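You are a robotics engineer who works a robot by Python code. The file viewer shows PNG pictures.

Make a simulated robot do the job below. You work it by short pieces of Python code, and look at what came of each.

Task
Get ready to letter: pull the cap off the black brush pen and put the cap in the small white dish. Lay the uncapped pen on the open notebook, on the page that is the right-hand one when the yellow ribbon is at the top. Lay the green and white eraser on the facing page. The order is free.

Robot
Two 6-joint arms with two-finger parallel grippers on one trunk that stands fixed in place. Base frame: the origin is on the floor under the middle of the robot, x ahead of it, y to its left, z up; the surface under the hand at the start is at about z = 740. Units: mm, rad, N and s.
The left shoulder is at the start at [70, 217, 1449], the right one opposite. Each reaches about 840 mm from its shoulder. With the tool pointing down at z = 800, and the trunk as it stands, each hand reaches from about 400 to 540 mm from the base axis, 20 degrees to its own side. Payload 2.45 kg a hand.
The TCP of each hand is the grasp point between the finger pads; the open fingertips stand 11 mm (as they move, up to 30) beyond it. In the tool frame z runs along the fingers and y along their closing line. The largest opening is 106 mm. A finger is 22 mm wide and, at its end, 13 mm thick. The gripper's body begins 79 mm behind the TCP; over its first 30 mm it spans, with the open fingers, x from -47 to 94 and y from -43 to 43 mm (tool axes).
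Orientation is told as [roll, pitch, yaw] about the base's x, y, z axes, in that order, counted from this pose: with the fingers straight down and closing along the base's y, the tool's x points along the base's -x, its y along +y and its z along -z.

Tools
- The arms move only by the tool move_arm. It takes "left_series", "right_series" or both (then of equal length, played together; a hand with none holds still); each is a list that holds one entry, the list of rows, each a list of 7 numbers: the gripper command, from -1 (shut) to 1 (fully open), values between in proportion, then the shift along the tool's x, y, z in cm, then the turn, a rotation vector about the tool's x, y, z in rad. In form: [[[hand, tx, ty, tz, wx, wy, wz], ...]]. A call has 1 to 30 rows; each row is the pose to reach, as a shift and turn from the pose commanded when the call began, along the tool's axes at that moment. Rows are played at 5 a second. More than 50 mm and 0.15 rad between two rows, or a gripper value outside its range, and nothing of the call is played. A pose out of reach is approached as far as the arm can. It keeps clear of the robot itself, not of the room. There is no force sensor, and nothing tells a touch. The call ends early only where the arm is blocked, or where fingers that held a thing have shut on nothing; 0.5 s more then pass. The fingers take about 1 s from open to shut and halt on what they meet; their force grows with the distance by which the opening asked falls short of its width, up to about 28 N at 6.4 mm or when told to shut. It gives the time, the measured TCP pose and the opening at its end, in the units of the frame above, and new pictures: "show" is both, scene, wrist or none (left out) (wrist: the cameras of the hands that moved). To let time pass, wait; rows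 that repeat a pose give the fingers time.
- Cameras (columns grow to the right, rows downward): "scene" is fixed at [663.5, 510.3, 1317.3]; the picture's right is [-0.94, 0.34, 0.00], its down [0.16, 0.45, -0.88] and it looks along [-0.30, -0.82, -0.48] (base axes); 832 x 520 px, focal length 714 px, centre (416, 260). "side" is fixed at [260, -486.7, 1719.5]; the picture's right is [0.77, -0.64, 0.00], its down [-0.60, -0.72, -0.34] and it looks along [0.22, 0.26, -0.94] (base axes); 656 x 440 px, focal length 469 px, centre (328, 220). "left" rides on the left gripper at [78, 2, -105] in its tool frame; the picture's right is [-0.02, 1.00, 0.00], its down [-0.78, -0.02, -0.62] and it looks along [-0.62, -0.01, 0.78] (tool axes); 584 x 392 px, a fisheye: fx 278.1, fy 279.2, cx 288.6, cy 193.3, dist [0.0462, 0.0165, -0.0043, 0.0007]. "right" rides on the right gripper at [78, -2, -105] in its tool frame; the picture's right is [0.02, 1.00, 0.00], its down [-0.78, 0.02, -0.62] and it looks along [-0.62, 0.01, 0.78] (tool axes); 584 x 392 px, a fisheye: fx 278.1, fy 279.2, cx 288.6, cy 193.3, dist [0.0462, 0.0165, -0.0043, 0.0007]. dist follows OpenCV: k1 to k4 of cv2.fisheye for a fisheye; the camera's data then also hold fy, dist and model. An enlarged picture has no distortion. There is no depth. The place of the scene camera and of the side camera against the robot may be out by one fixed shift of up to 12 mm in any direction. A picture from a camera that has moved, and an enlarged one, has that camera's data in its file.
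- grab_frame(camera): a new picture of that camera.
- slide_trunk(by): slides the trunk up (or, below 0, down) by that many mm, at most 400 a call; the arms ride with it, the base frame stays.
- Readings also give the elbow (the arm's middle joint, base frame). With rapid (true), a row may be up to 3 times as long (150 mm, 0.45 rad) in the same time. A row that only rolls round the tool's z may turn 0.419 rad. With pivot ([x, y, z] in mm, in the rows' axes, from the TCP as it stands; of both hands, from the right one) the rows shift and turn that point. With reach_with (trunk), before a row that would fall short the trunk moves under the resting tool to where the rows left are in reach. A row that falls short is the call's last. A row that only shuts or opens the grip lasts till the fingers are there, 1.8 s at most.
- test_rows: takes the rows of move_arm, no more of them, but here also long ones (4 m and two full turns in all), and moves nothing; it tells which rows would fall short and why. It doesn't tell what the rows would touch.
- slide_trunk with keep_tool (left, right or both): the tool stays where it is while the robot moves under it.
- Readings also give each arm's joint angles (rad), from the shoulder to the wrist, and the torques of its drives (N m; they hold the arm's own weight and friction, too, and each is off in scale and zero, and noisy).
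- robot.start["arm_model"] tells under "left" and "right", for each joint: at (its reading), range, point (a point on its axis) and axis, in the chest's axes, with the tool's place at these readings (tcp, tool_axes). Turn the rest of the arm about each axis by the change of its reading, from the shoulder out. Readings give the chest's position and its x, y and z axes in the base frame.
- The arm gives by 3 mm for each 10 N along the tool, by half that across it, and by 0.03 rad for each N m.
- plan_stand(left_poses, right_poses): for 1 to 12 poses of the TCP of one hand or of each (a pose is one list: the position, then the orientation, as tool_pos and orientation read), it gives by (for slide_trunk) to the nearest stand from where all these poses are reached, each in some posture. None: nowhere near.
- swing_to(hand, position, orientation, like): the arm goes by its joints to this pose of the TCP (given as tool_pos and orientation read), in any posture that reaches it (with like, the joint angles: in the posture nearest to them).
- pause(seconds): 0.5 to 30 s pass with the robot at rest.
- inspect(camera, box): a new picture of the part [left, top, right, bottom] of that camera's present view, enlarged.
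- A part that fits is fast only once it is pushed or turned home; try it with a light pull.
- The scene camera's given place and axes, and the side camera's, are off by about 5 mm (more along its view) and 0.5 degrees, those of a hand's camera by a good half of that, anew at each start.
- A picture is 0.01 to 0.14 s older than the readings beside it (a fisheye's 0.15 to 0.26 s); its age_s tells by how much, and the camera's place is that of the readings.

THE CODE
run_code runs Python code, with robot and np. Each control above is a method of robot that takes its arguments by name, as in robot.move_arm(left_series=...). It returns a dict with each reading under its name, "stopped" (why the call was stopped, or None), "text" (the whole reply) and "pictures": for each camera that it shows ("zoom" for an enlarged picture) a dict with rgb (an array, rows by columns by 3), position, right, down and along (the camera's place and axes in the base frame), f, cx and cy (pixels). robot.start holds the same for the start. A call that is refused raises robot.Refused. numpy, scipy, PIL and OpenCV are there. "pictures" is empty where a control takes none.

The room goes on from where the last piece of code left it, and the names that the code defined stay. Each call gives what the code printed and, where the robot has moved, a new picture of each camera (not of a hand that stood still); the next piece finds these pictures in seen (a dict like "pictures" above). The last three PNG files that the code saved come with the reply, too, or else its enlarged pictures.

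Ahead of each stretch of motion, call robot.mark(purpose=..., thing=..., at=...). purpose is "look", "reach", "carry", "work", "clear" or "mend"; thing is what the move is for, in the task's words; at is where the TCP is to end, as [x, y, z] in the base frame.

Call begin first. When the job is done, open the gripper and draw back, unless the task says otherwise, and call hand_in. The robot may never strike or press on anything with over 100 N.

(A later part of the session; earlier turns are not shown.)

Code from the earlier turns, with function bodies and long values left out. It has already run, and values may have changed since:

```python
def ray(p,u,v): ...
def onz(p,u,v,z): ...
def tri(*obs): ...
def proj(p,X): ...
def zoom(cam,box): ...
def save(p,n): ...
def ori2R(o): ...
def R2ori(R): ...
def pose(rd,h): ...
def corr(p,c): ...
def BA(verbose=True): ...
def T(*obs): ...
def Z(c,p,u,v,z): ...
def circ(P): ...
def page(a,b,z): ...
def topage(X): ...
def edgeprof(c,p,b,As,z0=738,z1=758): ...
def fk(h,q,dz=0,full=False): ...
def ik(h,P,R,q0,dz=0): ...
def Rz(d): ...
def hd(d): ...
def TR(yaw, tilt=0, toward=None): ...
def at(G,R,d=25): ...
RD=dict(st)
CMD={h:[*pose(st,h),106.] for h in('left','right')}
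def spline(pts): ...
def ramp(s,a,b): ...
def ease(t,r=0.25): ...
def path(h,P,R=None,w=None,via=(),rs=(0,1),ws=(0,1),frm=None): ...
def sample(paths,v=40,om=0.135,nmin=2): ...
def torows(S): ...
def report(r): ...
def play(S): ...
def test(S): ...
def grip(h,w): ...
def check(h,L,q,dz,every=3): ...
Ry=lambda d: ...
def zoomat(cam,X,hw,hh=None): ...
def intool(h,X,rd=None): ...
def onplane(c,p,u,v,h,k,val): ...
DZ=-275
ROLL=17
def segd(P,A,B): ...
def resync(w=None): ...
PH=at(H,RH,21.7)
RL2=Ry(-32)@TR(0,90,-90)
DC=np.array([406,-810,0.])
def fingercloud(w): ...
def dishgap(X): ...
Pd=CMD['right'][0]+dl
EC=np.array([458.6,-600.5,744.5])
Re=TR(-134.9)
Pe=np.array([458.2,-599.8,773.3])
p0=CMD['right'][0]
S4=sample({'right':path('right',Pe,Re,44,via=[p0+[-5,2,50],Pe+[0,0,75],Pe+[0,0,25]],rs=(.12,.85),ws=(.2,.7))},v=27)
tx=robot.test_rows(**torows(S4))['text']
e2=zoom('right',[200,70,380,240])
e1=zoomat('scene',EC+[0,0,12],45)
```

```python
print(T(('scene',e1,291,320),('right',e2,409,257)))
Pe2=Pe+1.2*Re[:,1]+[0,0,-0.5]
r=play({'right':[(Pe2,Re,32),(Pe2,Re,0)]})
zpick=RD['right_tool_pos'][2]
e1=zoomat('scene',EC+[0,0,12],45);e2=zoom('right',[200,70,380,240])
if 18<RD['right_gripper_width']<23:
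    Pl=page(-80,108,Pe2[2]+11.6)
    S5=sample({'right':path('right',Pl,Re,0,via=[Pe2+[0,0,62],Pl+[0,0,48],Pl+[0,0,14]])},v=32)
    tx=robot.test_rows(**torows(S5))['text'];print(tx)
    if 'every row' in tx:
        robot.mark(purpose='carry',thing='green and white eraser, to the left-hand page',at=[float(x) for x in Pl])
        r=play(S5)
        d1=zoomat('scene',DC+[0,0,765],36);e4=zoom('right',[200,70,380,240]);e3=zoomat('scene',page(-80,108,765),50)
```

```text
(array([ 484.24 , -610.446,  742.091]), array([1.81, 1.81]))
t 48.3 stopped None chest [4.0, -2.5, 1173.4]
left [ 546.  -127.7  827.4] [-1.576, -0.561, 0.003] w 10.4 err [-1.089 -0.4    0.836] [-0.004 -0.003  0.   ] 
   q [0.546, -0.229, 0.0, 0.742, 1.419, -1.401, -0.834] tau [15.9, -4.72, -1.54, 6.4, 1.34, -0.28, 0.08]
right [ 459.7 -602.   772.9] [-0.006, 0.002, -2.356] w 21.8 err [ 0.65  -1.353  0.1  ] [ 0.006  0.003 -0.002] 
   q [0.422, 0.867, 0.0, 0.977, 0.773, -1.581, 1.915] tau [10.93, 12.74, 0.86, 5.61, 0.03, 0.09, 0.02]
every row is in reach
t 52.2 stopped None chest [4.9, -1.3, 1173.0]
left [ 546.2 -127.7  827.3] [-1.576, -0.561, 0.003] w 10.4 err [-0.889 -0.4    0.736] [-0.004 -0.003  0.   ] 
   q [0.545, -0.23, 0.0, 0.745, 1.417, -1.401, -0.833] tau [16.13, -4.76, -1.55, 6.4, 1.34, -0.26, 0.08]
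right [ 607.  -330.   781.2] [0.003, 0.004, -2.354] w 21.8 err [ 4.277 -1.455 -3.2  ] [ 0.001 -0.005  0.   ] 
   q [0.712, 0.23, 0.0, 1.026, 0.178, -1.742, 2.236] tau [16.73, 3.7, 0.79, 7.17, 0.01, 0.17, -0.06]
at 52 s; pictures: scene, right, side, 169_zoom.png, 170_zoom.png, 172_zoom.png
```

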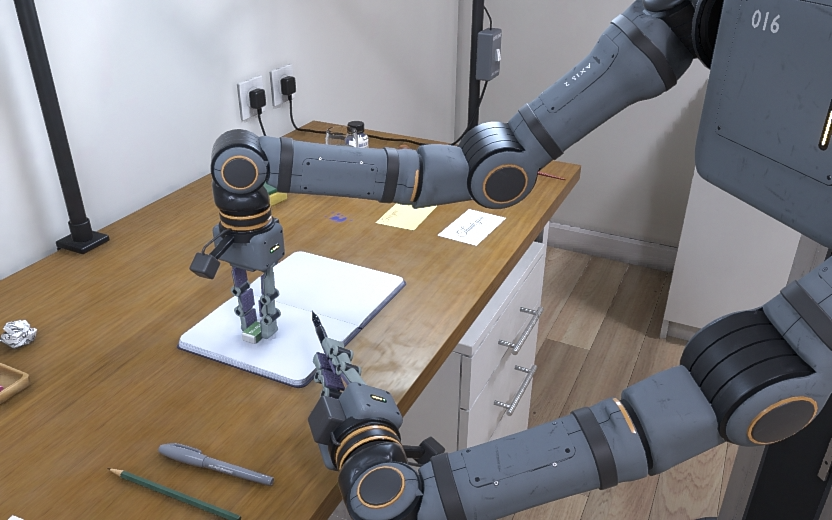

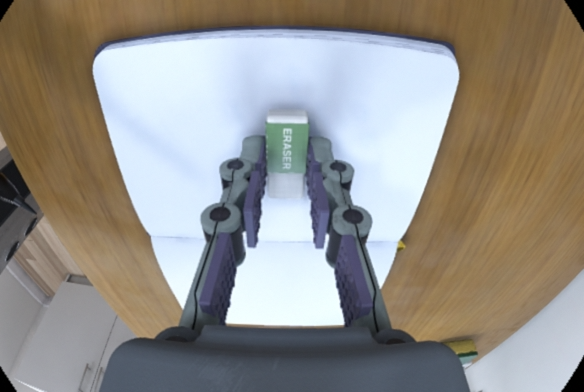

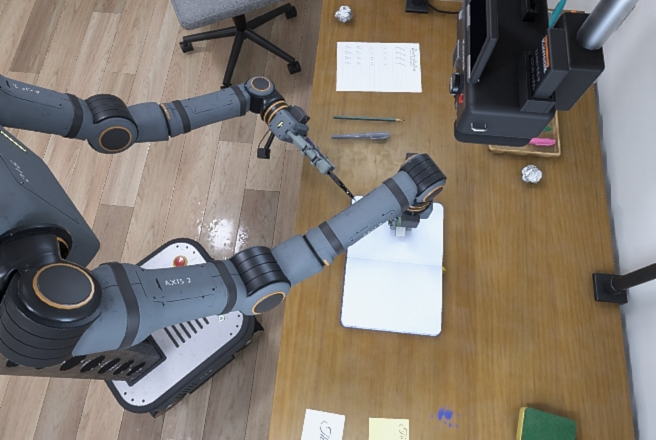

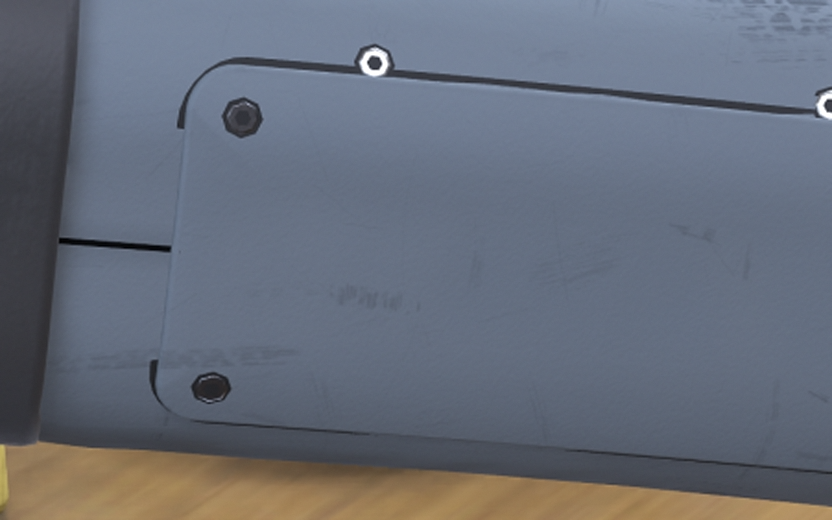

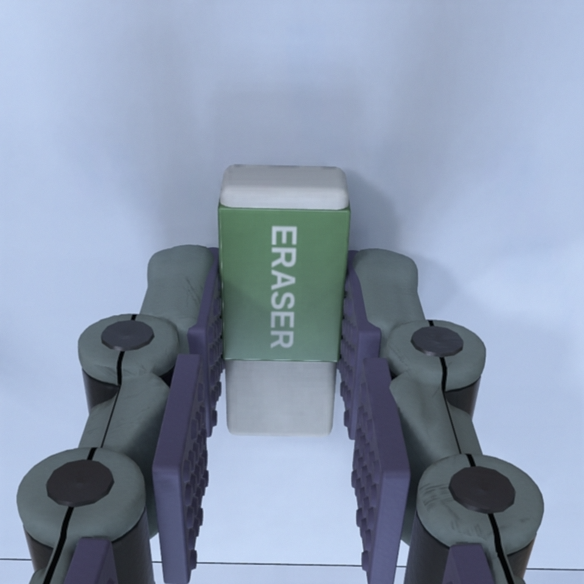

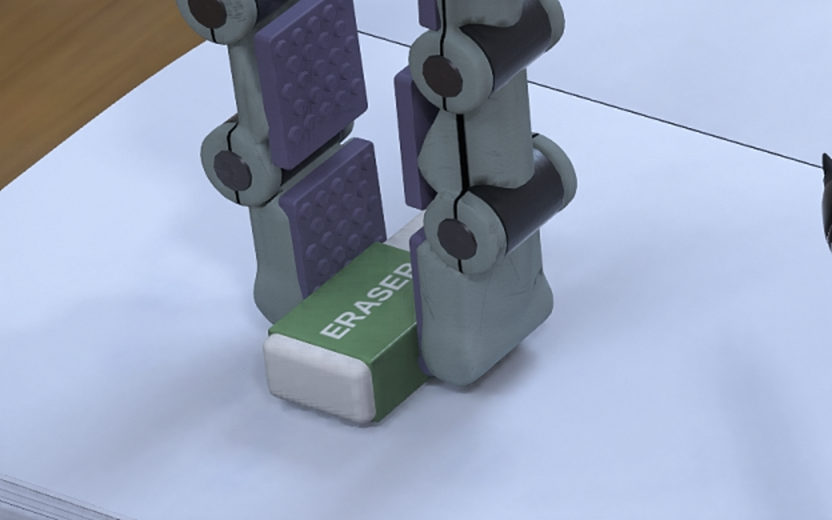

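```python
robot.mark(purpose='clear',thing='green and white eraser',at=[float(x) for x in Pl+[0,0,30]])
r=grip('right',42)
e3=zoomat('scene',page(-80,108,765),50)
PH2=PH+np.array([-0.3,-1,2.2]);RH2=Ry(-ROLL)@TR(-90,0)
p0=CMD['right'][0]
f=path('right',PH2,RH2,36,via=[p0+[0,0,62],PH2+[-6,-105,22]],rs=(.08,.68),ws=(.7,1))
S6=sample({'right':f},v=26)
A,B=np.array([546.7,-121,826.3]),np.array([546.7,-250,826.3])
for s in np.linspace(0,1,15):
    p,R,w=f(s);X=p+fingercloud(w)@R.T;print(round(s,2),p.round(),round(min(segd(x,A,B) for x in X)-5.4,1),round(X[:,2].min()))
print(len(S6['right']));test(S6)
```

```text
t 53.1 stopped None chest [4.9, -1.3, 1173.0]
left [ 546.2 -127.7  827.3] [-1.576, -0.561, 0.003] w 10.4 err [-0.889 -0.4    0.736] [-0.004 -0.003  0.   ] 
   q [0.545, -0.23, 0.0, 0.745, 1.417, -1.401, -0.833] tau [15.64, -4.77, -1.53, 6.65, 1.35, -0.25, 0.09]
right [ 604.6 -329.4  783.2] [0.001, 0.004, -2.354] w 41.7 err [ 1.877 -0.855 -1.2  ] [ 0.002 -0.004  0.   ] 
   q [0.71, 0.232, 0.0, 1.03, 0.18, -1.745, 2.236] tau [17.39, 3.44, 0.92, 7.33, -0.02, 0.11, -0.02]
0.0 [ 603. -329.  784.] 61.3 754
0.07 [ 602. -328.  800.] 53.1 770
0.14 [ 600. -327.  816.] 46.2 786
0.21 [ 595. -325.  831.] 40.9 800
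0.29 [ 587. -320.  845.] 37.7 812
0.36 [ 576. -314.  854.] 36.3 820
0.43 [ 563. -307.  860.] 32.6 825
0.5 [ 552. -295.  862.] 26.0 826
0.57 [ 546. -281.  862.] 16.5 825
0.64 [ 542. -265.  861.] 11.5 824
0.71 [ 539. -249.  859.] 13.3 822
0.79 [ 538. -234.  857.] 14.3 820
0.86 [ 537. -218.  854.] 13.4 817
0.93 [ 538. -202.  851.] 12.0 814
1.0 [ 538. -186.  848.] 11.0 811
17
every row is in reach
at 53 s; pictures: scene, right, side, 176_zoom.png
```

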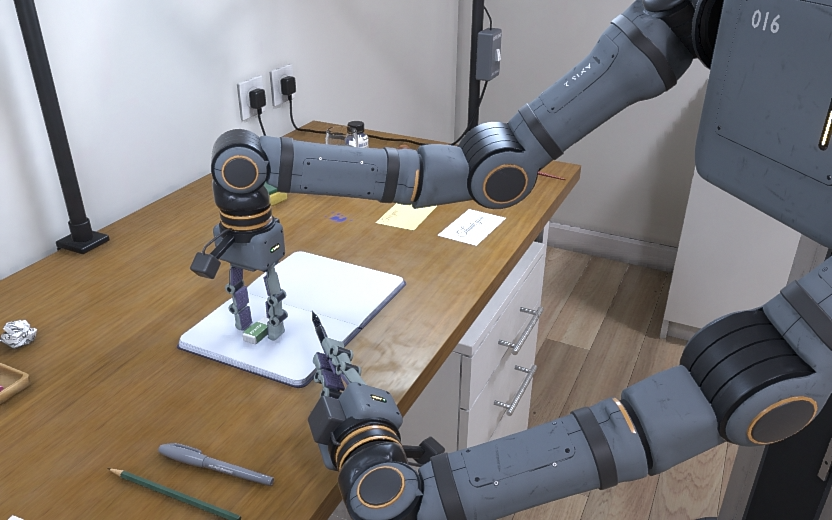

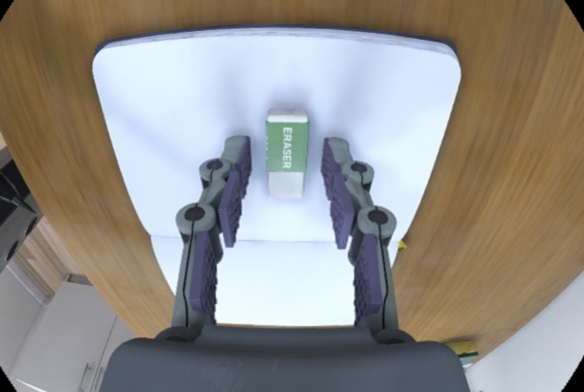

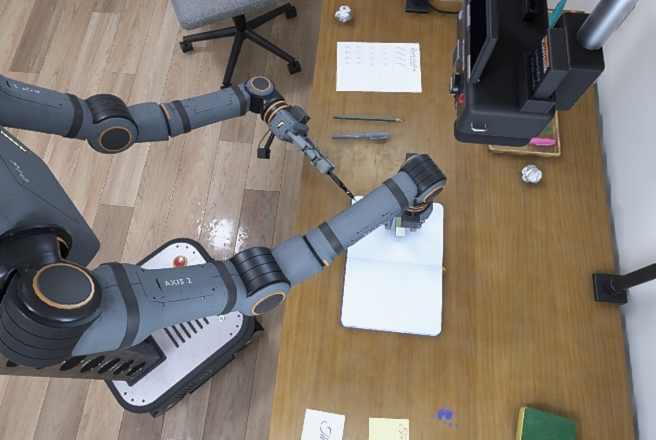

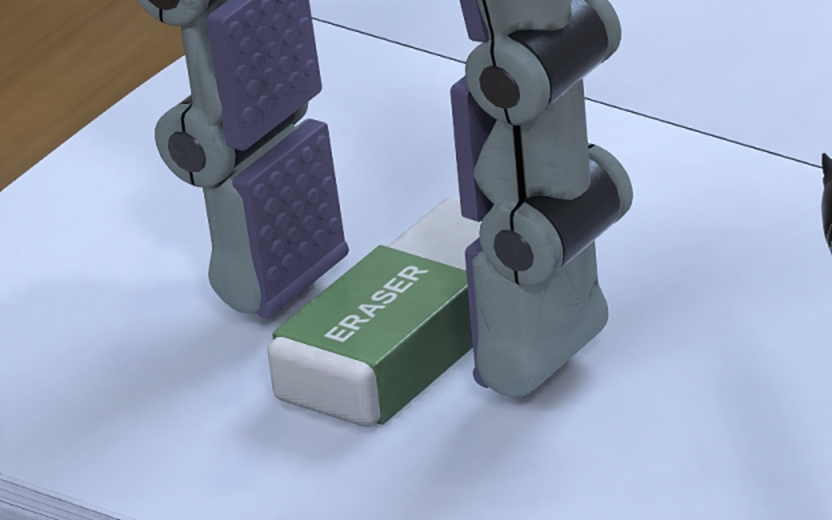

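```python
robot.mark(purpose='reach',thing='uncapped brush pen',at=[float(x) for x in PH2])
r=play(S6)
c1=zoom('left',[220,60,360,200]);c2=zoom('right',[200,70,380,260]);c4=zoom('side',[330,170,430,250])
```

```text
t 57.6 stopped None chest [3.2, -0.3, 1173.4]
left [ 546.1 -127.2  827.4] [-1.576, -0.561, 0.003] w 10.4 err [-0.989  0.1    0.836] [-0.004 -0.003  0.   ] 
   q [0.546, -0.23, 0.0, 0.742, 1.417, -1.401, -0.833] tau [15.7, -4.83, -1.51, 6.57, 1.34, -0.25, 0.09]
right [ 540.5 -186.4  846.9] [0.294, 0.001, -1.577] w 37.1 err [ 2.143  0.017 -1.048] [ 0.001  0.003 -0.006] 
   q [0.316, -0.126, 0.0, 1.845, -0.131, -1.862, 1.541] tau [11.97, -1.25, 0.77, 7.19, 0.08, 0.59, 0.03]
at 58 s; pictures: scene, right, side, 180_zoom.png, 181_zoom.png, 182_zoom.png
```

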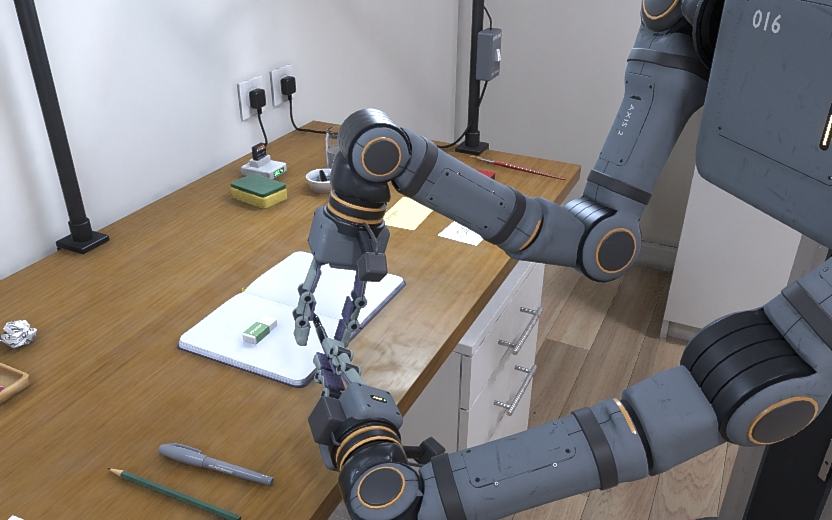

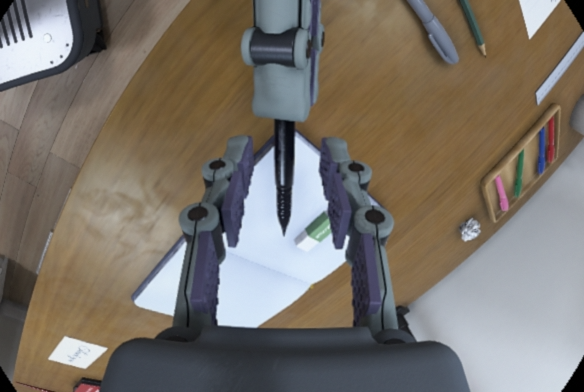

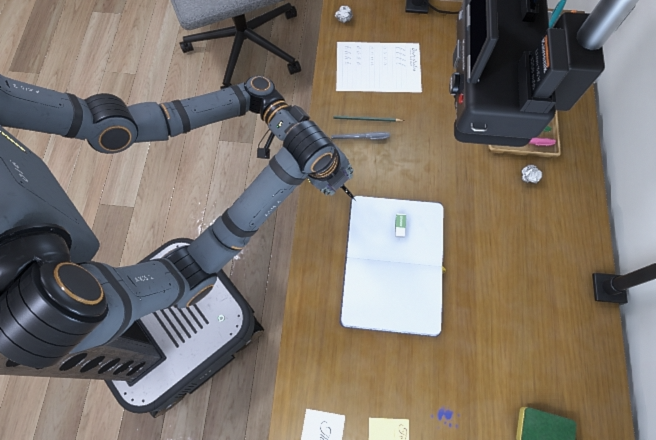

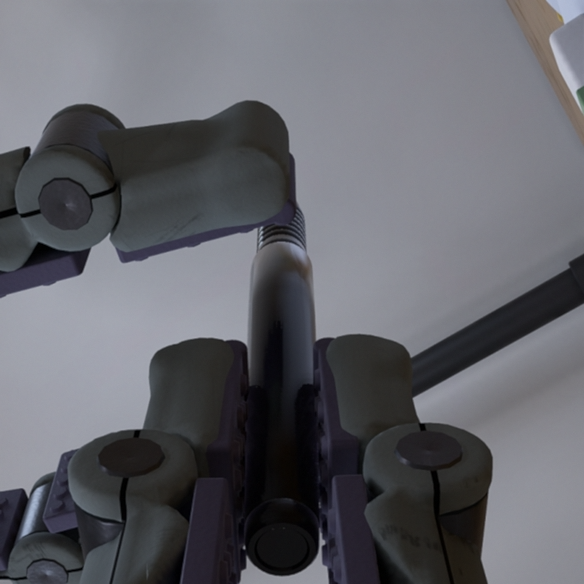

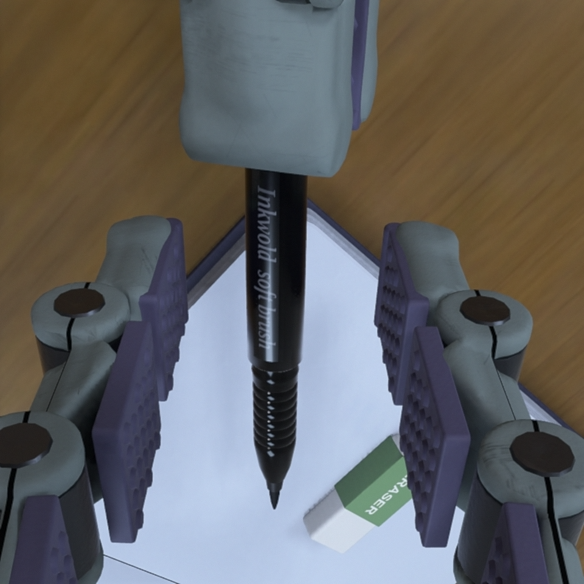

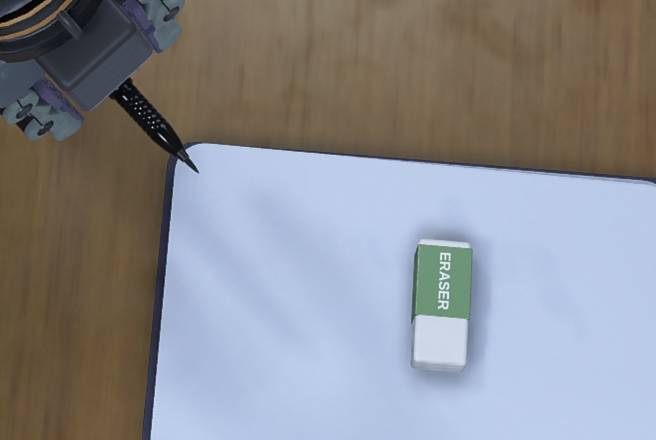

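```python
Xt,e=T(('left',c1,281,183),('right',c2,274.5,510),('side',c4,198.5,173));print('nib',Xt,e,intool('right',Xt))
Xm,e=T(('left',c1,282,270),('right',c2,275,350));print('shoulder',Xm,e,intool('right',Xm))
Xp,e=T(('left',c1,65,204),('right',c2,79,303));print('pin',e,intool('right',Xp))
Xp2,e=T(('left',c1,293,217),('right',c2,181,221));print('tip',e,intool('right',Xp2))
print('tail',pose(RD,'left')[0]+pose(RD,'left')[1]@onplane('left',c1,280,547,'left',0,2.2))
d1=zoomat('scene',DC+[0,0,765],30)
```

```text
nib [ 546.038 -244.749  825.552] [2.09  3.343 1.388] [-58.335  -0.523  22.085]
shoulder [ 546.804 -200.347  825.008] [2.782 2.782] [-13.93   -0.224  22.791]
pin [2.351 2.351] [ 11.949 -30.309  -0.648]
tip [2.676 2.676] [ 10.29  -17.981  29.817]
tail [ 544.708 -123.128  825.46 ]
at 58 s; pictures: 185_zoom.png
```

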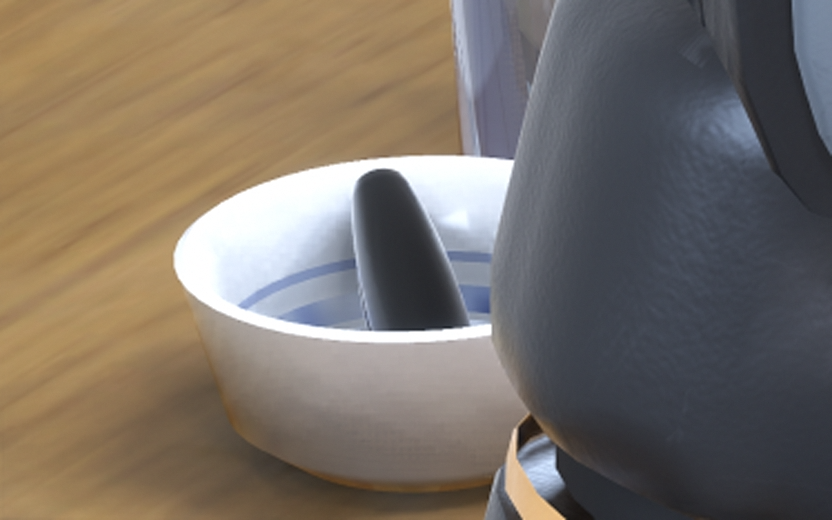

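```python
PH3=PH2-0.8*RH2[:,1]-0.6*RH2[:,2]
r=play({'right':[(PH3,RH2,22),(PH3,RH2,0)]})
if 9.5<RD['right_gripper_width']<12:
    robot.mark(purpose='clear',thing='uncapped brush pen (left hand lets go)',at=[float(x) for x in CMD['left'][0]+[0,100,0]])
    r=grip('left',40)
c1=zoom('left',[220,60,360,200]);c2=zoom('right',[170,20,410,260])
```

```text
t 58.5 stopped None chest [3.2, -0.2, 1173.4]
left [ 546.3 -127.2  827.6] [-1.577, -0.559, 0.006] w 10.4 err [-0.789  0.1    1.036] [-0.005 -0.001  0.003] 
   q [0.546, -0.23, 0.0, 0.74, 1.419, -1.4, -0.833] tau [15.44, -4.82, -1.54, 6.55, 1.21, -0.31, 0.05]
right [ 539.1 -186.7  848.4] [0.299, 0.002, -1.577] w 10.4 err [ 1.684 -0.283  0.112] [ 0.002 -0.002 -0.006] 
   q [0.307, -0.131, 0.0, 1.855, -0.138, -1.857, 1.536] tau [12.19, -2.43, 0.81, 7.39, -0.08, 0.68, -0.02]
t 59.5 stopped None chest [3.2, -0.2, 1173.4]
left [ 545.7 -127.   827.2] [-1.575, -0.559, 0.004] w 40.2 err [-1.389  0.3    0.636] [-0.004 -0.001  0.002] 
   q [0.545, -0.23, 0.0, 0.744, 1.417, -1.401, -0.831] tau [15.63, -4.6, -1.57, 6.55, 1.33, -0.27, 0.09]
right [ 539.3 -186.7  848.7] [0.299, 0.002, -1.577] w 10.4 err [ 1.884 -0.283  0.412] [ 0.002 -0.002 -0.006] 
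   q [0.309, -0.131, 0.0, 1.855, -0.138, -1.859, 1.538] tau [12.27, -1.33, 0.84, 7.03, -0.01, 0.52, -0.03]
at 60 s; pictures: scene, right, left, side, 188_zoom.png, 189_zoom.png
```

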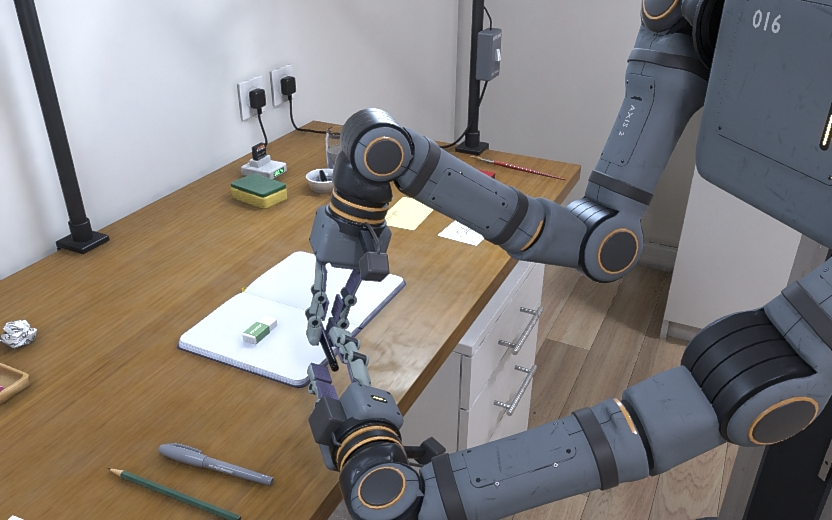

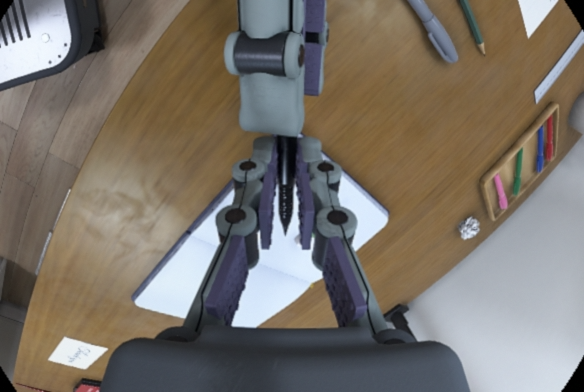

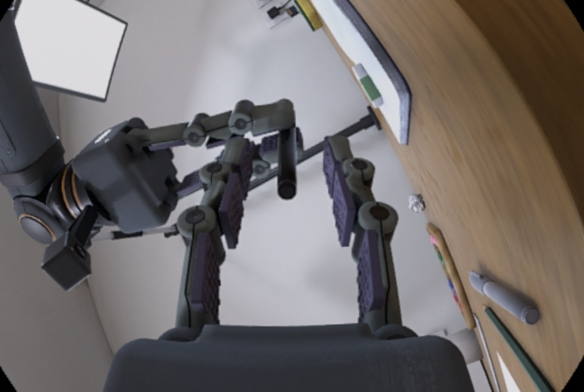

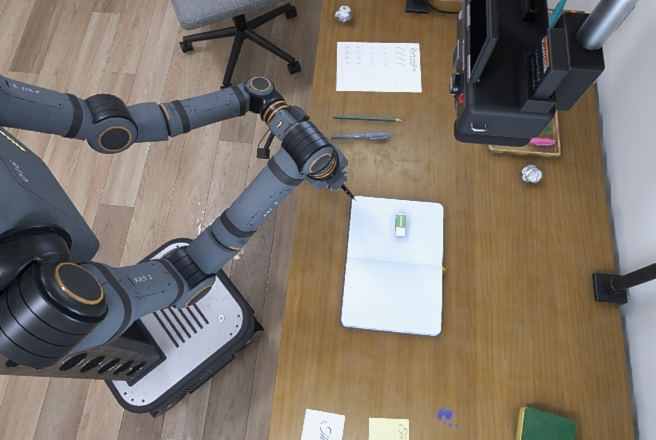

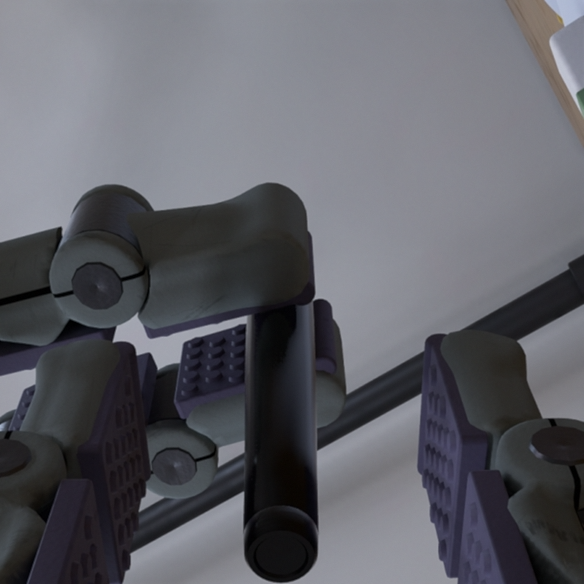

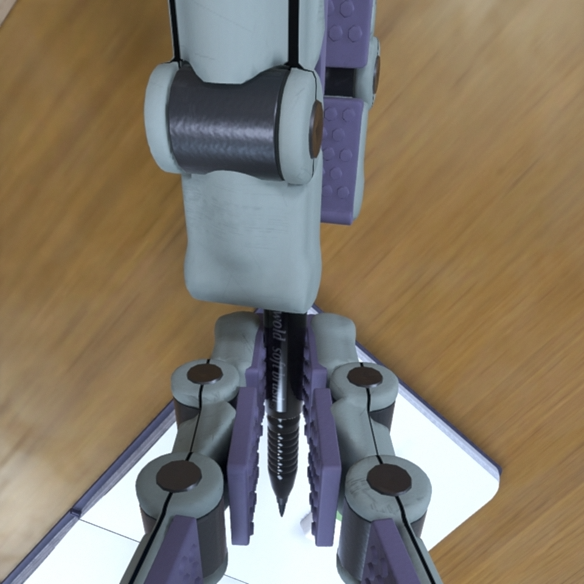

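```python
Rq=TR(-135.3,-1.5);Pq=page(76.5,100,785)+np.array([-1,1,0])
p0=CMD['right'][0];pl0=CMD['left'][0]
S7=sample({'right':path('right',Pq,Rq,0,via=[p0+[0,-50,0],Pq+[0,8,48],Pq+[0,0,14]],rs=(.12,.8)),
           'left':path('left',np.array([500,60,870.]),RL2,106,via=[pl0+[0,80,0]],ws=(.35,1))},v=26)
check('right',S7['right'],RD['right_joint angles'],DZ,3)
tx=robot.test_rows(**torows(S7))['text'];print(tx)
if 'every row' in tx:
    robot.mark(purpose='carry',thing='uncapped brush pen, to the right-hand page',at=[float(x) for x in Pq+[0,0,-2]])
    r=play(S7)
    f1=zoomat('scene',page(72,100,762),55);f2=zoom('right',[170,10,410,270])
```

```text
right 0 [ 537. -190.  848.] [ 0.31 -0.11  0.    1.85 -0.12 -1.86  1.54] 0.0 elbow [ 189. -183.  902.]
  right 3 [ 532. -240.  847.] [ 0.3   0.1   0.    1.86  0.1  -1.87  1.63] 0.0 elbow [ 187. -245.  900.]
  right 6 [ 516. -314.  842.] [ 0.32  0.37  0.    1.78  0.37 -1.93  2.03] 0.0 elbow [ 188. -323.  921.]
  right 9 [ 495. -387.  834.] [ 0.34  0.6   0.    1.63  0.62 -1.92  2.36] 0.0 elbow [ 180. -383.  952.]
  right 12 [ 485. -431.  798.] [ 0.28  0.69  0.    1.52  0.7  -1.79  2.33] 0.0 elbow [ 163. -405.  962.]
  right 14 [ 485. -432.  785.] [ 0.27  0.67  0.    1.49  0.68 -1.76  2.31] 0.0 elbow [ 162. -401.  958.]
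every row is in reach
t 63.4 stopped None chest [2.7, -0.7, 1173.4]
left [498.5  59.2 871.5] [-1.572, -0.562, -0.002] w 104.1 err [-1.5 -0.8  1.5] [-0.001 -0.003 -0.003] 
   q [0.262, 0.152, 0.0, 1.321, 1.721, -1.611, -0.552] tau [13.26, 1.56, -1.58, 6.73, 1.44, 0.06, 0.05]
right [ 486.3 -433.8  783. ] [-0.001, 0.028, -2.363] w 10.4 err [ 1.484 -1.904 -2.   ] [ 0.002 -0.001 -0.002] 
   q [0.272, 0.674, 0.0, 1.492, 0.682, -1.761, 2.316] tau [11.46, 9.43, 0.76, 5.9, 0.0, 0.12, -0.02]
at 63 s; pictures: scene, right, left, side, 194_zoom.png, 195_zoom.png
```

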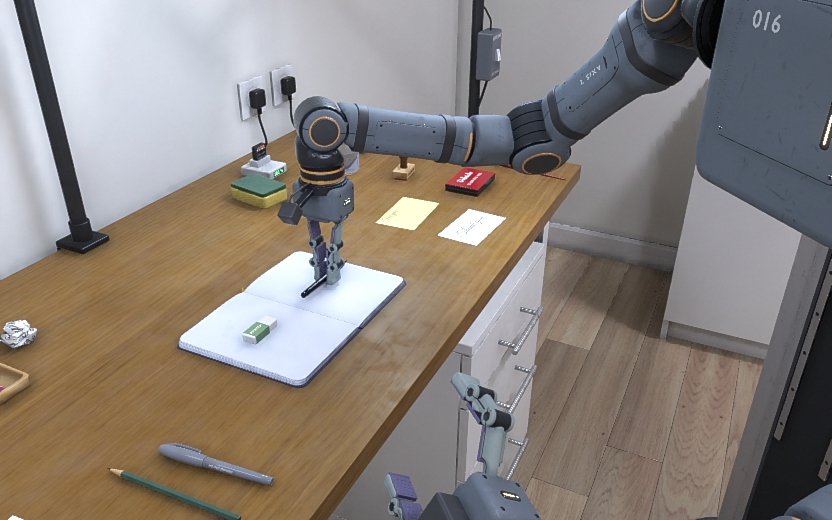

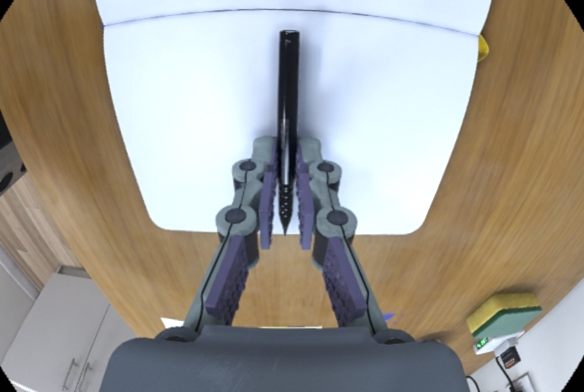

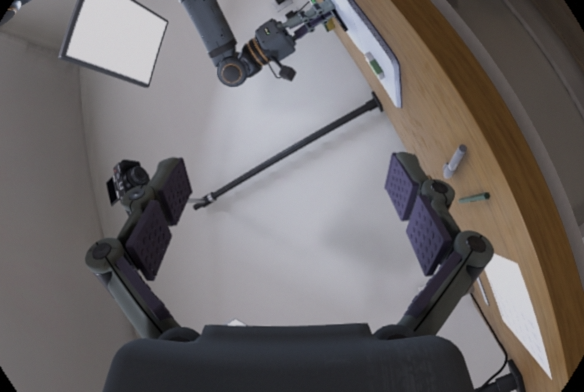

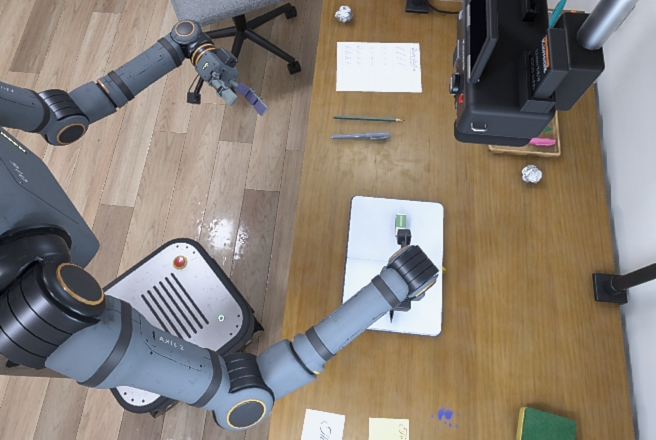

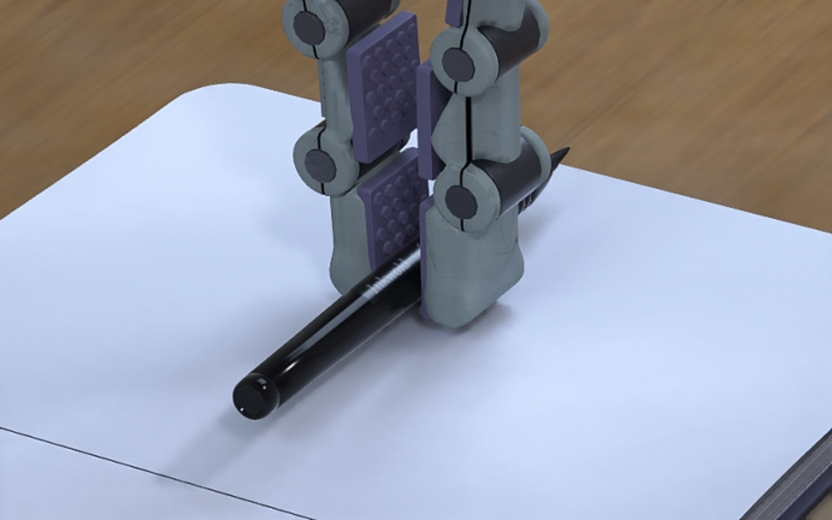

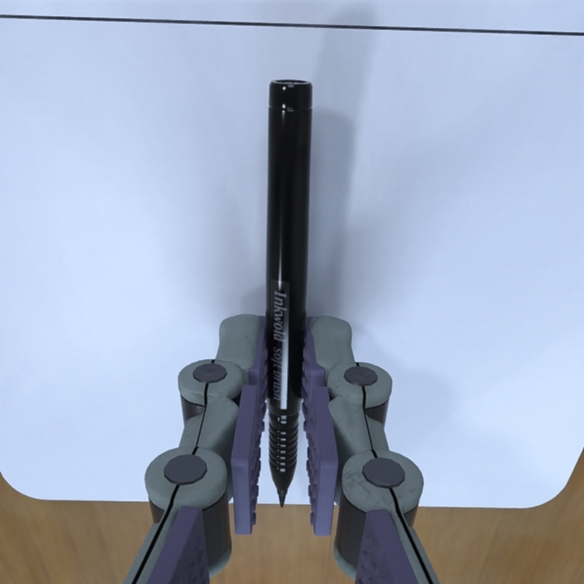

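```python
for n,a,b in [('tail',(251,399),(290.5,82)),('nib',(570,146),(281,508)),('pin+y',(320,165),(361,376)),('pin-y',(460,202),(209,373))]:
    X,e=T(('scene',f1,*a),('right',f2,*b));print(n,topage(X),e,intool('right',X))
print('edge',topage(Z('right',f2,380,505,748.3)),'spine',topage(Z('right',f2,290,25,745)))
f3=zoomat('left',page(72,100,762),22);f4=zoom('side',[360,290,430,345])
```

```text
tail [  8.826 100.939 762.111] [1.759 1.759] [67.354 -0.102 22.783]
nib [136.416 101.652 756.262] [1.068 1.068] [-60.349   0.765  25.057]
pin+y [ 64.622 119.002 783.33 ] [1.47 1.47] [12.195 18.004 -0.007]
pin-y [ 64.468  83.982 783.284] [1.189 1.189] [ 12.306 -17.016   0.077]
edge [140.855 138.889 748.3  ] spine [ -1.377 102.084 745.   ]
at 63 s; pictures: 198_zoom.png, 199_zoom.png
```

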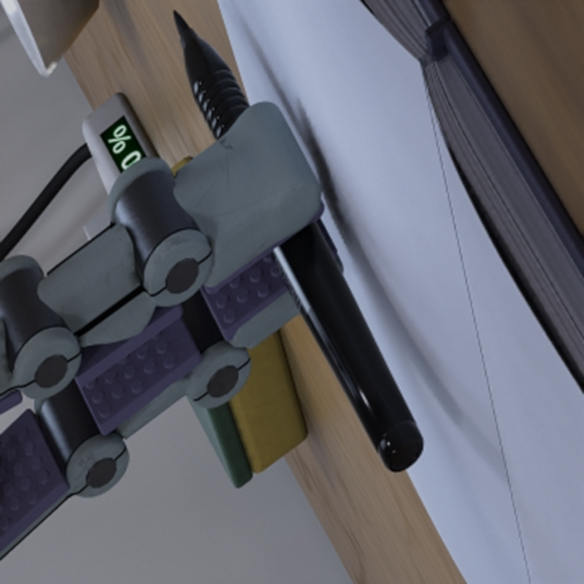

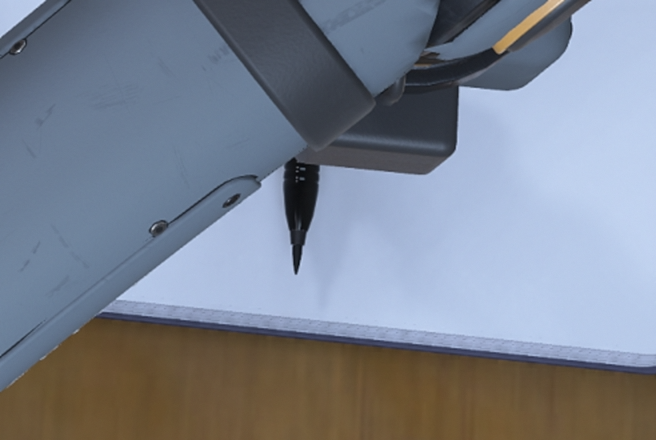

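```python
Pq2=Pq+[0,0,-2.8]
r=play({'right':[(Pq+[0,0,-1.6],Rq,0),(Pq2,Rq,0)]})
robot.mark(purpose='clear',thing='uncapped brush pen',at=[float(x) for x in Pq2])
r=grip('right',18)
f1=zoomat('scene',page(72,100,762),55);f2=zoom('right',[170,10,410,270]);f3=zoomat('left',page(72,100,762),22)
```

```text
t 64.1 stopped None chest [2.8, -0.7, 1173.4]
left [499.5  62.2 871.4] [-1.572, -0.564, -0.002] w 104.1 err [-0.5  2.2  1.4] [-0.001 -0.005 -0.003] 
   q [0.264, 0.154, 0.0, 1.318, 1.723, -1.613, -0.552] tau [13.02, 1.46, -1.56, 6.89, 1.36, 0.11, 0.09]
right [ 487.5 -431.6  781. ] [-0.001, 0.028, -2.363] w 10.4 err [ 2.684  0.296 -1.2  ] [ 0.002 -0.001 -0.002] 
   q [0.272, 0.668, 0.0, 1.487, 0.677, -1.758, 2.314] tau [11.72, 8.95, 0.78, 5.79, -0.09, 0.17, -0.04]
t 64.9 stopped None chest [2.8, -0.7, 1173.4]
left [499.5  62.2 871.4] [-1.572, -0.564, -0.002] w 104.1 err [-0.5  2.2  1.4] [-0.001 -0.005 -0.003] 
   q [0.264, 0.154, 0.0, 1.318, 1.723, -1.613, -0.552] tau [12.68, 0.95, -1.59, 6.94, 1.38, 0.13, 0.08]
right [ 487.7 -431.8  780.6] [-0.004, 0.025, -2.361] w 18.1 err [ 2.884  0.096 -1.6  ] [0.002 0.004 0.001] 
   q [0.274, 0.667, 0.0, 1.484, 0.675, -1.758, 2.311] tau [11.44, 9.29, 0.85, 5.97, -0.02, 0.12, -0.02]
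at 65 s; pictures: scene, right, side, 203_zoom.png, 204_zoom.png, 206_zoom.png
```

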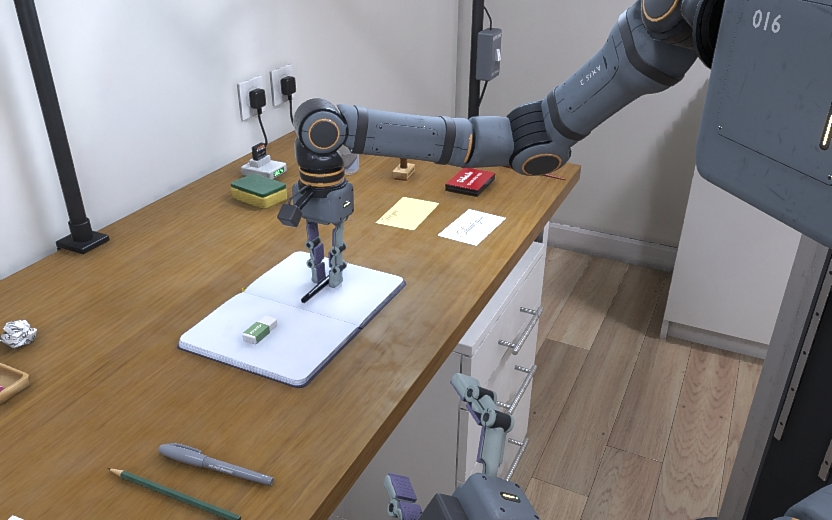

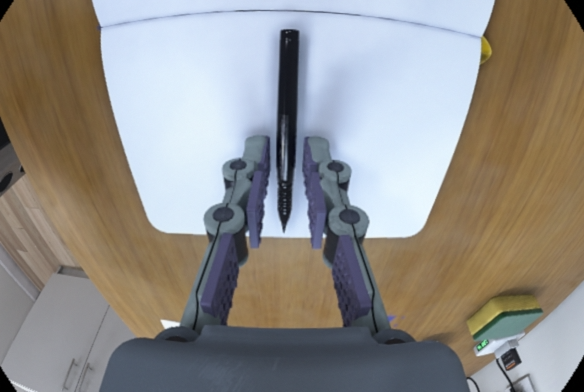

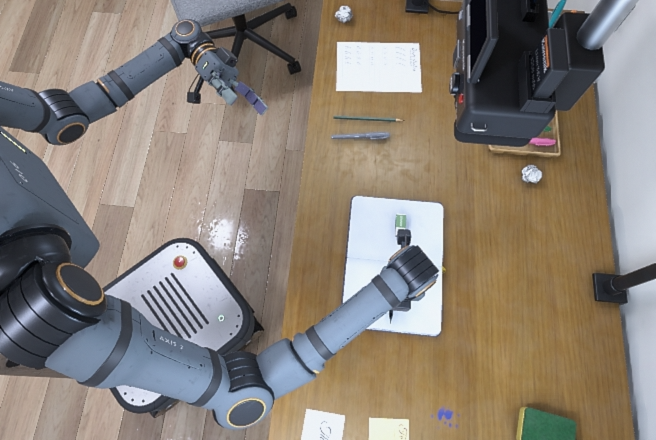

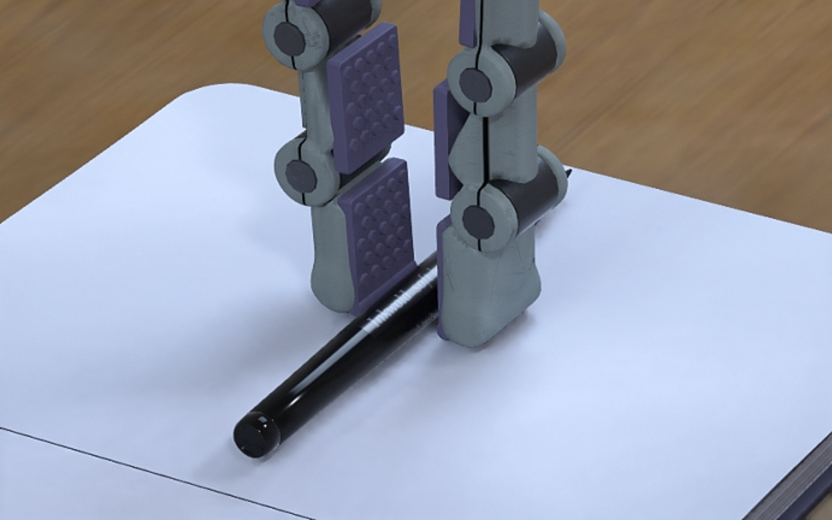

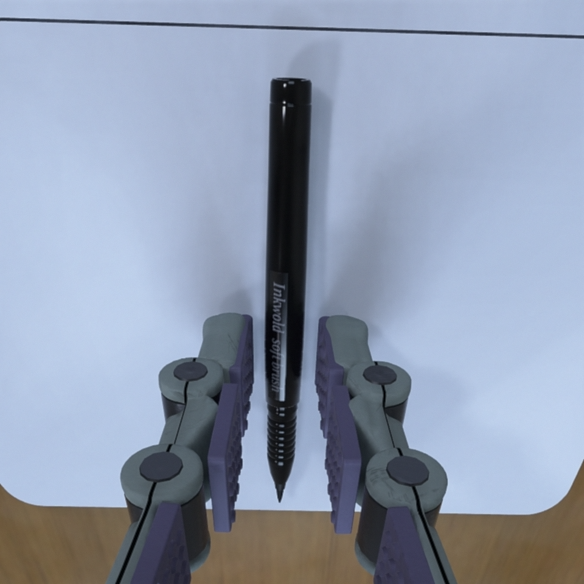

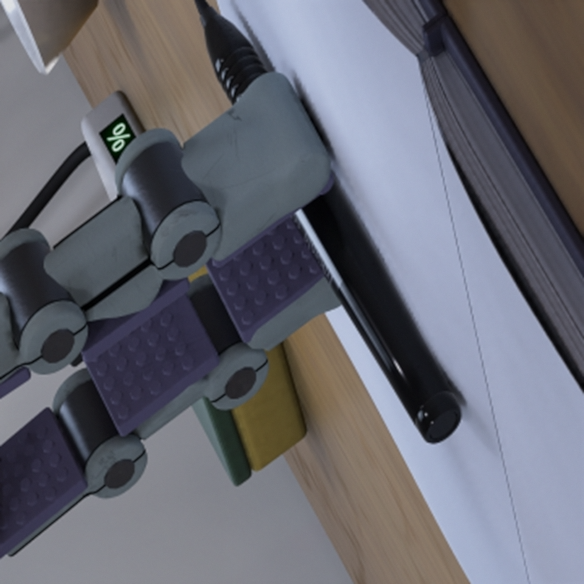

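```python
p0=CMD['right'][0]
Pf=np.array([435,-370,875.]);Rf=TR(-135.3,22,-20)
S8=sample({'right':path('right',Pf,Rf,106,via=[p0+[0,0,55]],rs=(.15,1),ws=(0,.9))},v=22)
check('right',S8['right'],RD['right_joint angles'],DZ,2)
tx=robot.test_rows(**torows(S8))['text'];print(tx)
if 'every row' in tx:
    robot.mark(purpose='clear',thing='uncapped brush pen',at=[float(x) for x in Pf])
    r=play(S8)
    g1=zoom('scene',[160,230,420,400]);g2=zoom('scene',[280,110,430,205]);g3=zoom('side',[320,180,470,350])
```

```text
right 0 [ 485. -432.  788.] [ 0.27  0.68  0.    1.5   0.68 -1.77  2.32] 0.0 elbow [ 162. -402.  959.]
  right 2 [ 477. -422.  823.] [ 0.21  0.77  0.    1.67  0.77 -1.77  2.43] 0.0 elbow [ 144. -422.  971.]
  right 4 [ 458. -399.  853.] [-0.01  0.99  0.    1.97  0.88 -1.58  2.69] 0.0 elbow [ 100. -465. 1012.]
  right 6 [ 438. -374.  873.] [-0.22  1.31  0.    2.19  0.92 -1.33  3.  ] 2.1 elbow [  83. -504. 1093.]
  right 7 [ 435. -370.  875.] [-0.21  1.29  0.    2.21  0.9  -1.37  3.  ] 3.6 elbow [  83. -502. 1087.]
right hand would fall short: row 8 (row 8: joint 6 at its end (1 is at the shoulder); short by 5.0 mm and 0.0 rad; another posture of the arm reaches the last pose; with reach_with the robot looks for a place from which the rows are in reach)
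at 65 s; pictures: scene, side
```

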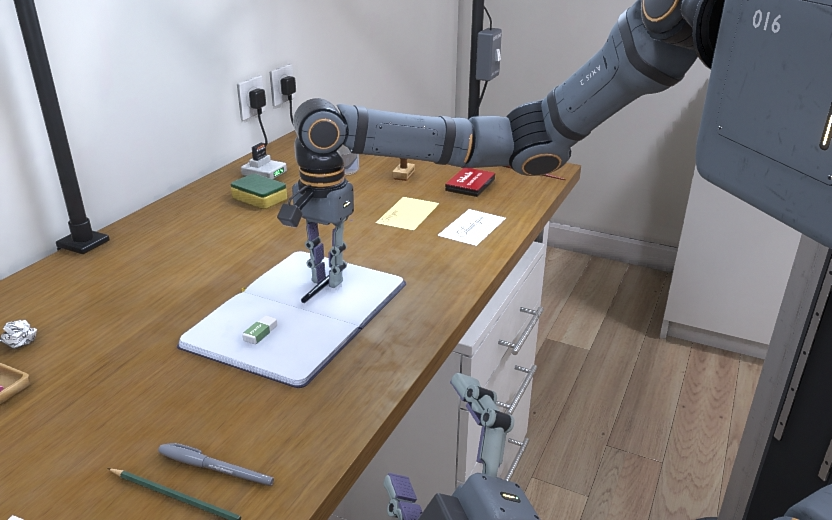

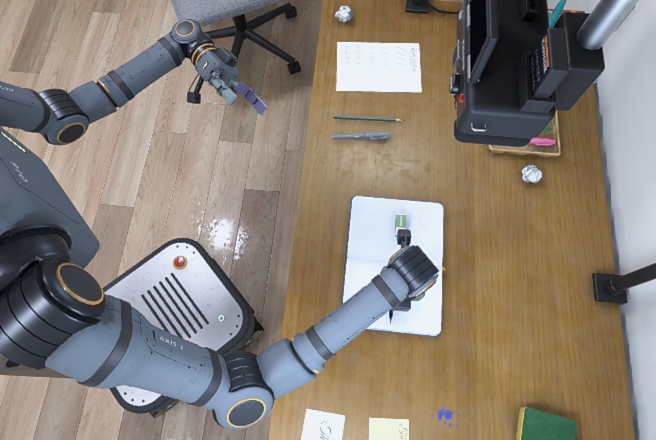

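```python
Pf=np.array([435,-365,875.]);Rf=TR(-110,22,-25)
S8=sample({'right':path('right',Pf,Rf,106,via=[p0+[0,0,55]],rs=(.18,1),ws=(0,.9))},v=22)
check('right',S8['right'],RD['right_joint angles'],DZ,2)
tx=robot.test_rows(**torows(S8))['text'];print(tx)
if 'every row' in tx:
    robot.mark(purpose='clear',thing='uncapped brush pen',at=[float(x) for x in Pf])
    r=play(S8)
    g1=zoom('scene',[160,230,420,400]);g2=zoom('scene',[280,110,430,205]);g3=zoom('side',[320,180,470,350])
```

```text
right 0 [ 485. -432.  787.] [ 0.27  0.67  0.    1.49  0.68 -1.76  2.32] 0.0 elbow [ 162. -402.  959.]
  right 2 [ 479. -424.  817.] [ 0.25  0.73  0.    1.61  0.74 -1.82  2.36] 0.0 elbow [ 155. -413.  966.]
  right 4 [ 464. -404.  846.] [ 0.09  0.85  0.    1.89  0.78 -1.73  2.37] 0.0 elbow [ 119. -440.  983.]
  right 6 [ 444. -378.  867.] [-0.11  1.07  0.    2.15  0.81 -1.54  2.45] 0.0 elbow [  85. -478. 1030.]
  right 8 [ 435. -365.  875.] [-0.17  1.18  0.    2.23  0.82 -1.47  2.52] 0.0 elbow [  81. -491. 1057.]
every row is in reach
t 67.3 stopped None chest [2.3, -1.0, 1173.5]
left [499.5  62.1 871.5] [-1.572, -0.564, -0.002] w 104.1 err [-0.5  2.1  1.5] [-0.001 -0.005 -0.003] 
   q [0.265, 0.154, 0.0, 1.316, 1.723, -1.613, -0.552] tau [12.27, 1.41, -1.56, 7.25, 1.35, 0.13, 0.1]
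right [ 436.8 -366.9  872. ] [0.379, -0.034, -1.93] w 106.2 err [ 1.8 -1.9 -3. ] [ 0.     0.004 -0.004] 
   q [-0.154, 1.141, 0.0, 2.225, 0.805, -1.501, 2.505] tau [7.09, 9.99, 0.83, 2.93, -0.42, 0.43, 0.0]
at 67 s; pictures: scene, right, side, 212_zoom.png, 213_zoom.png, 214_zoom.png
```

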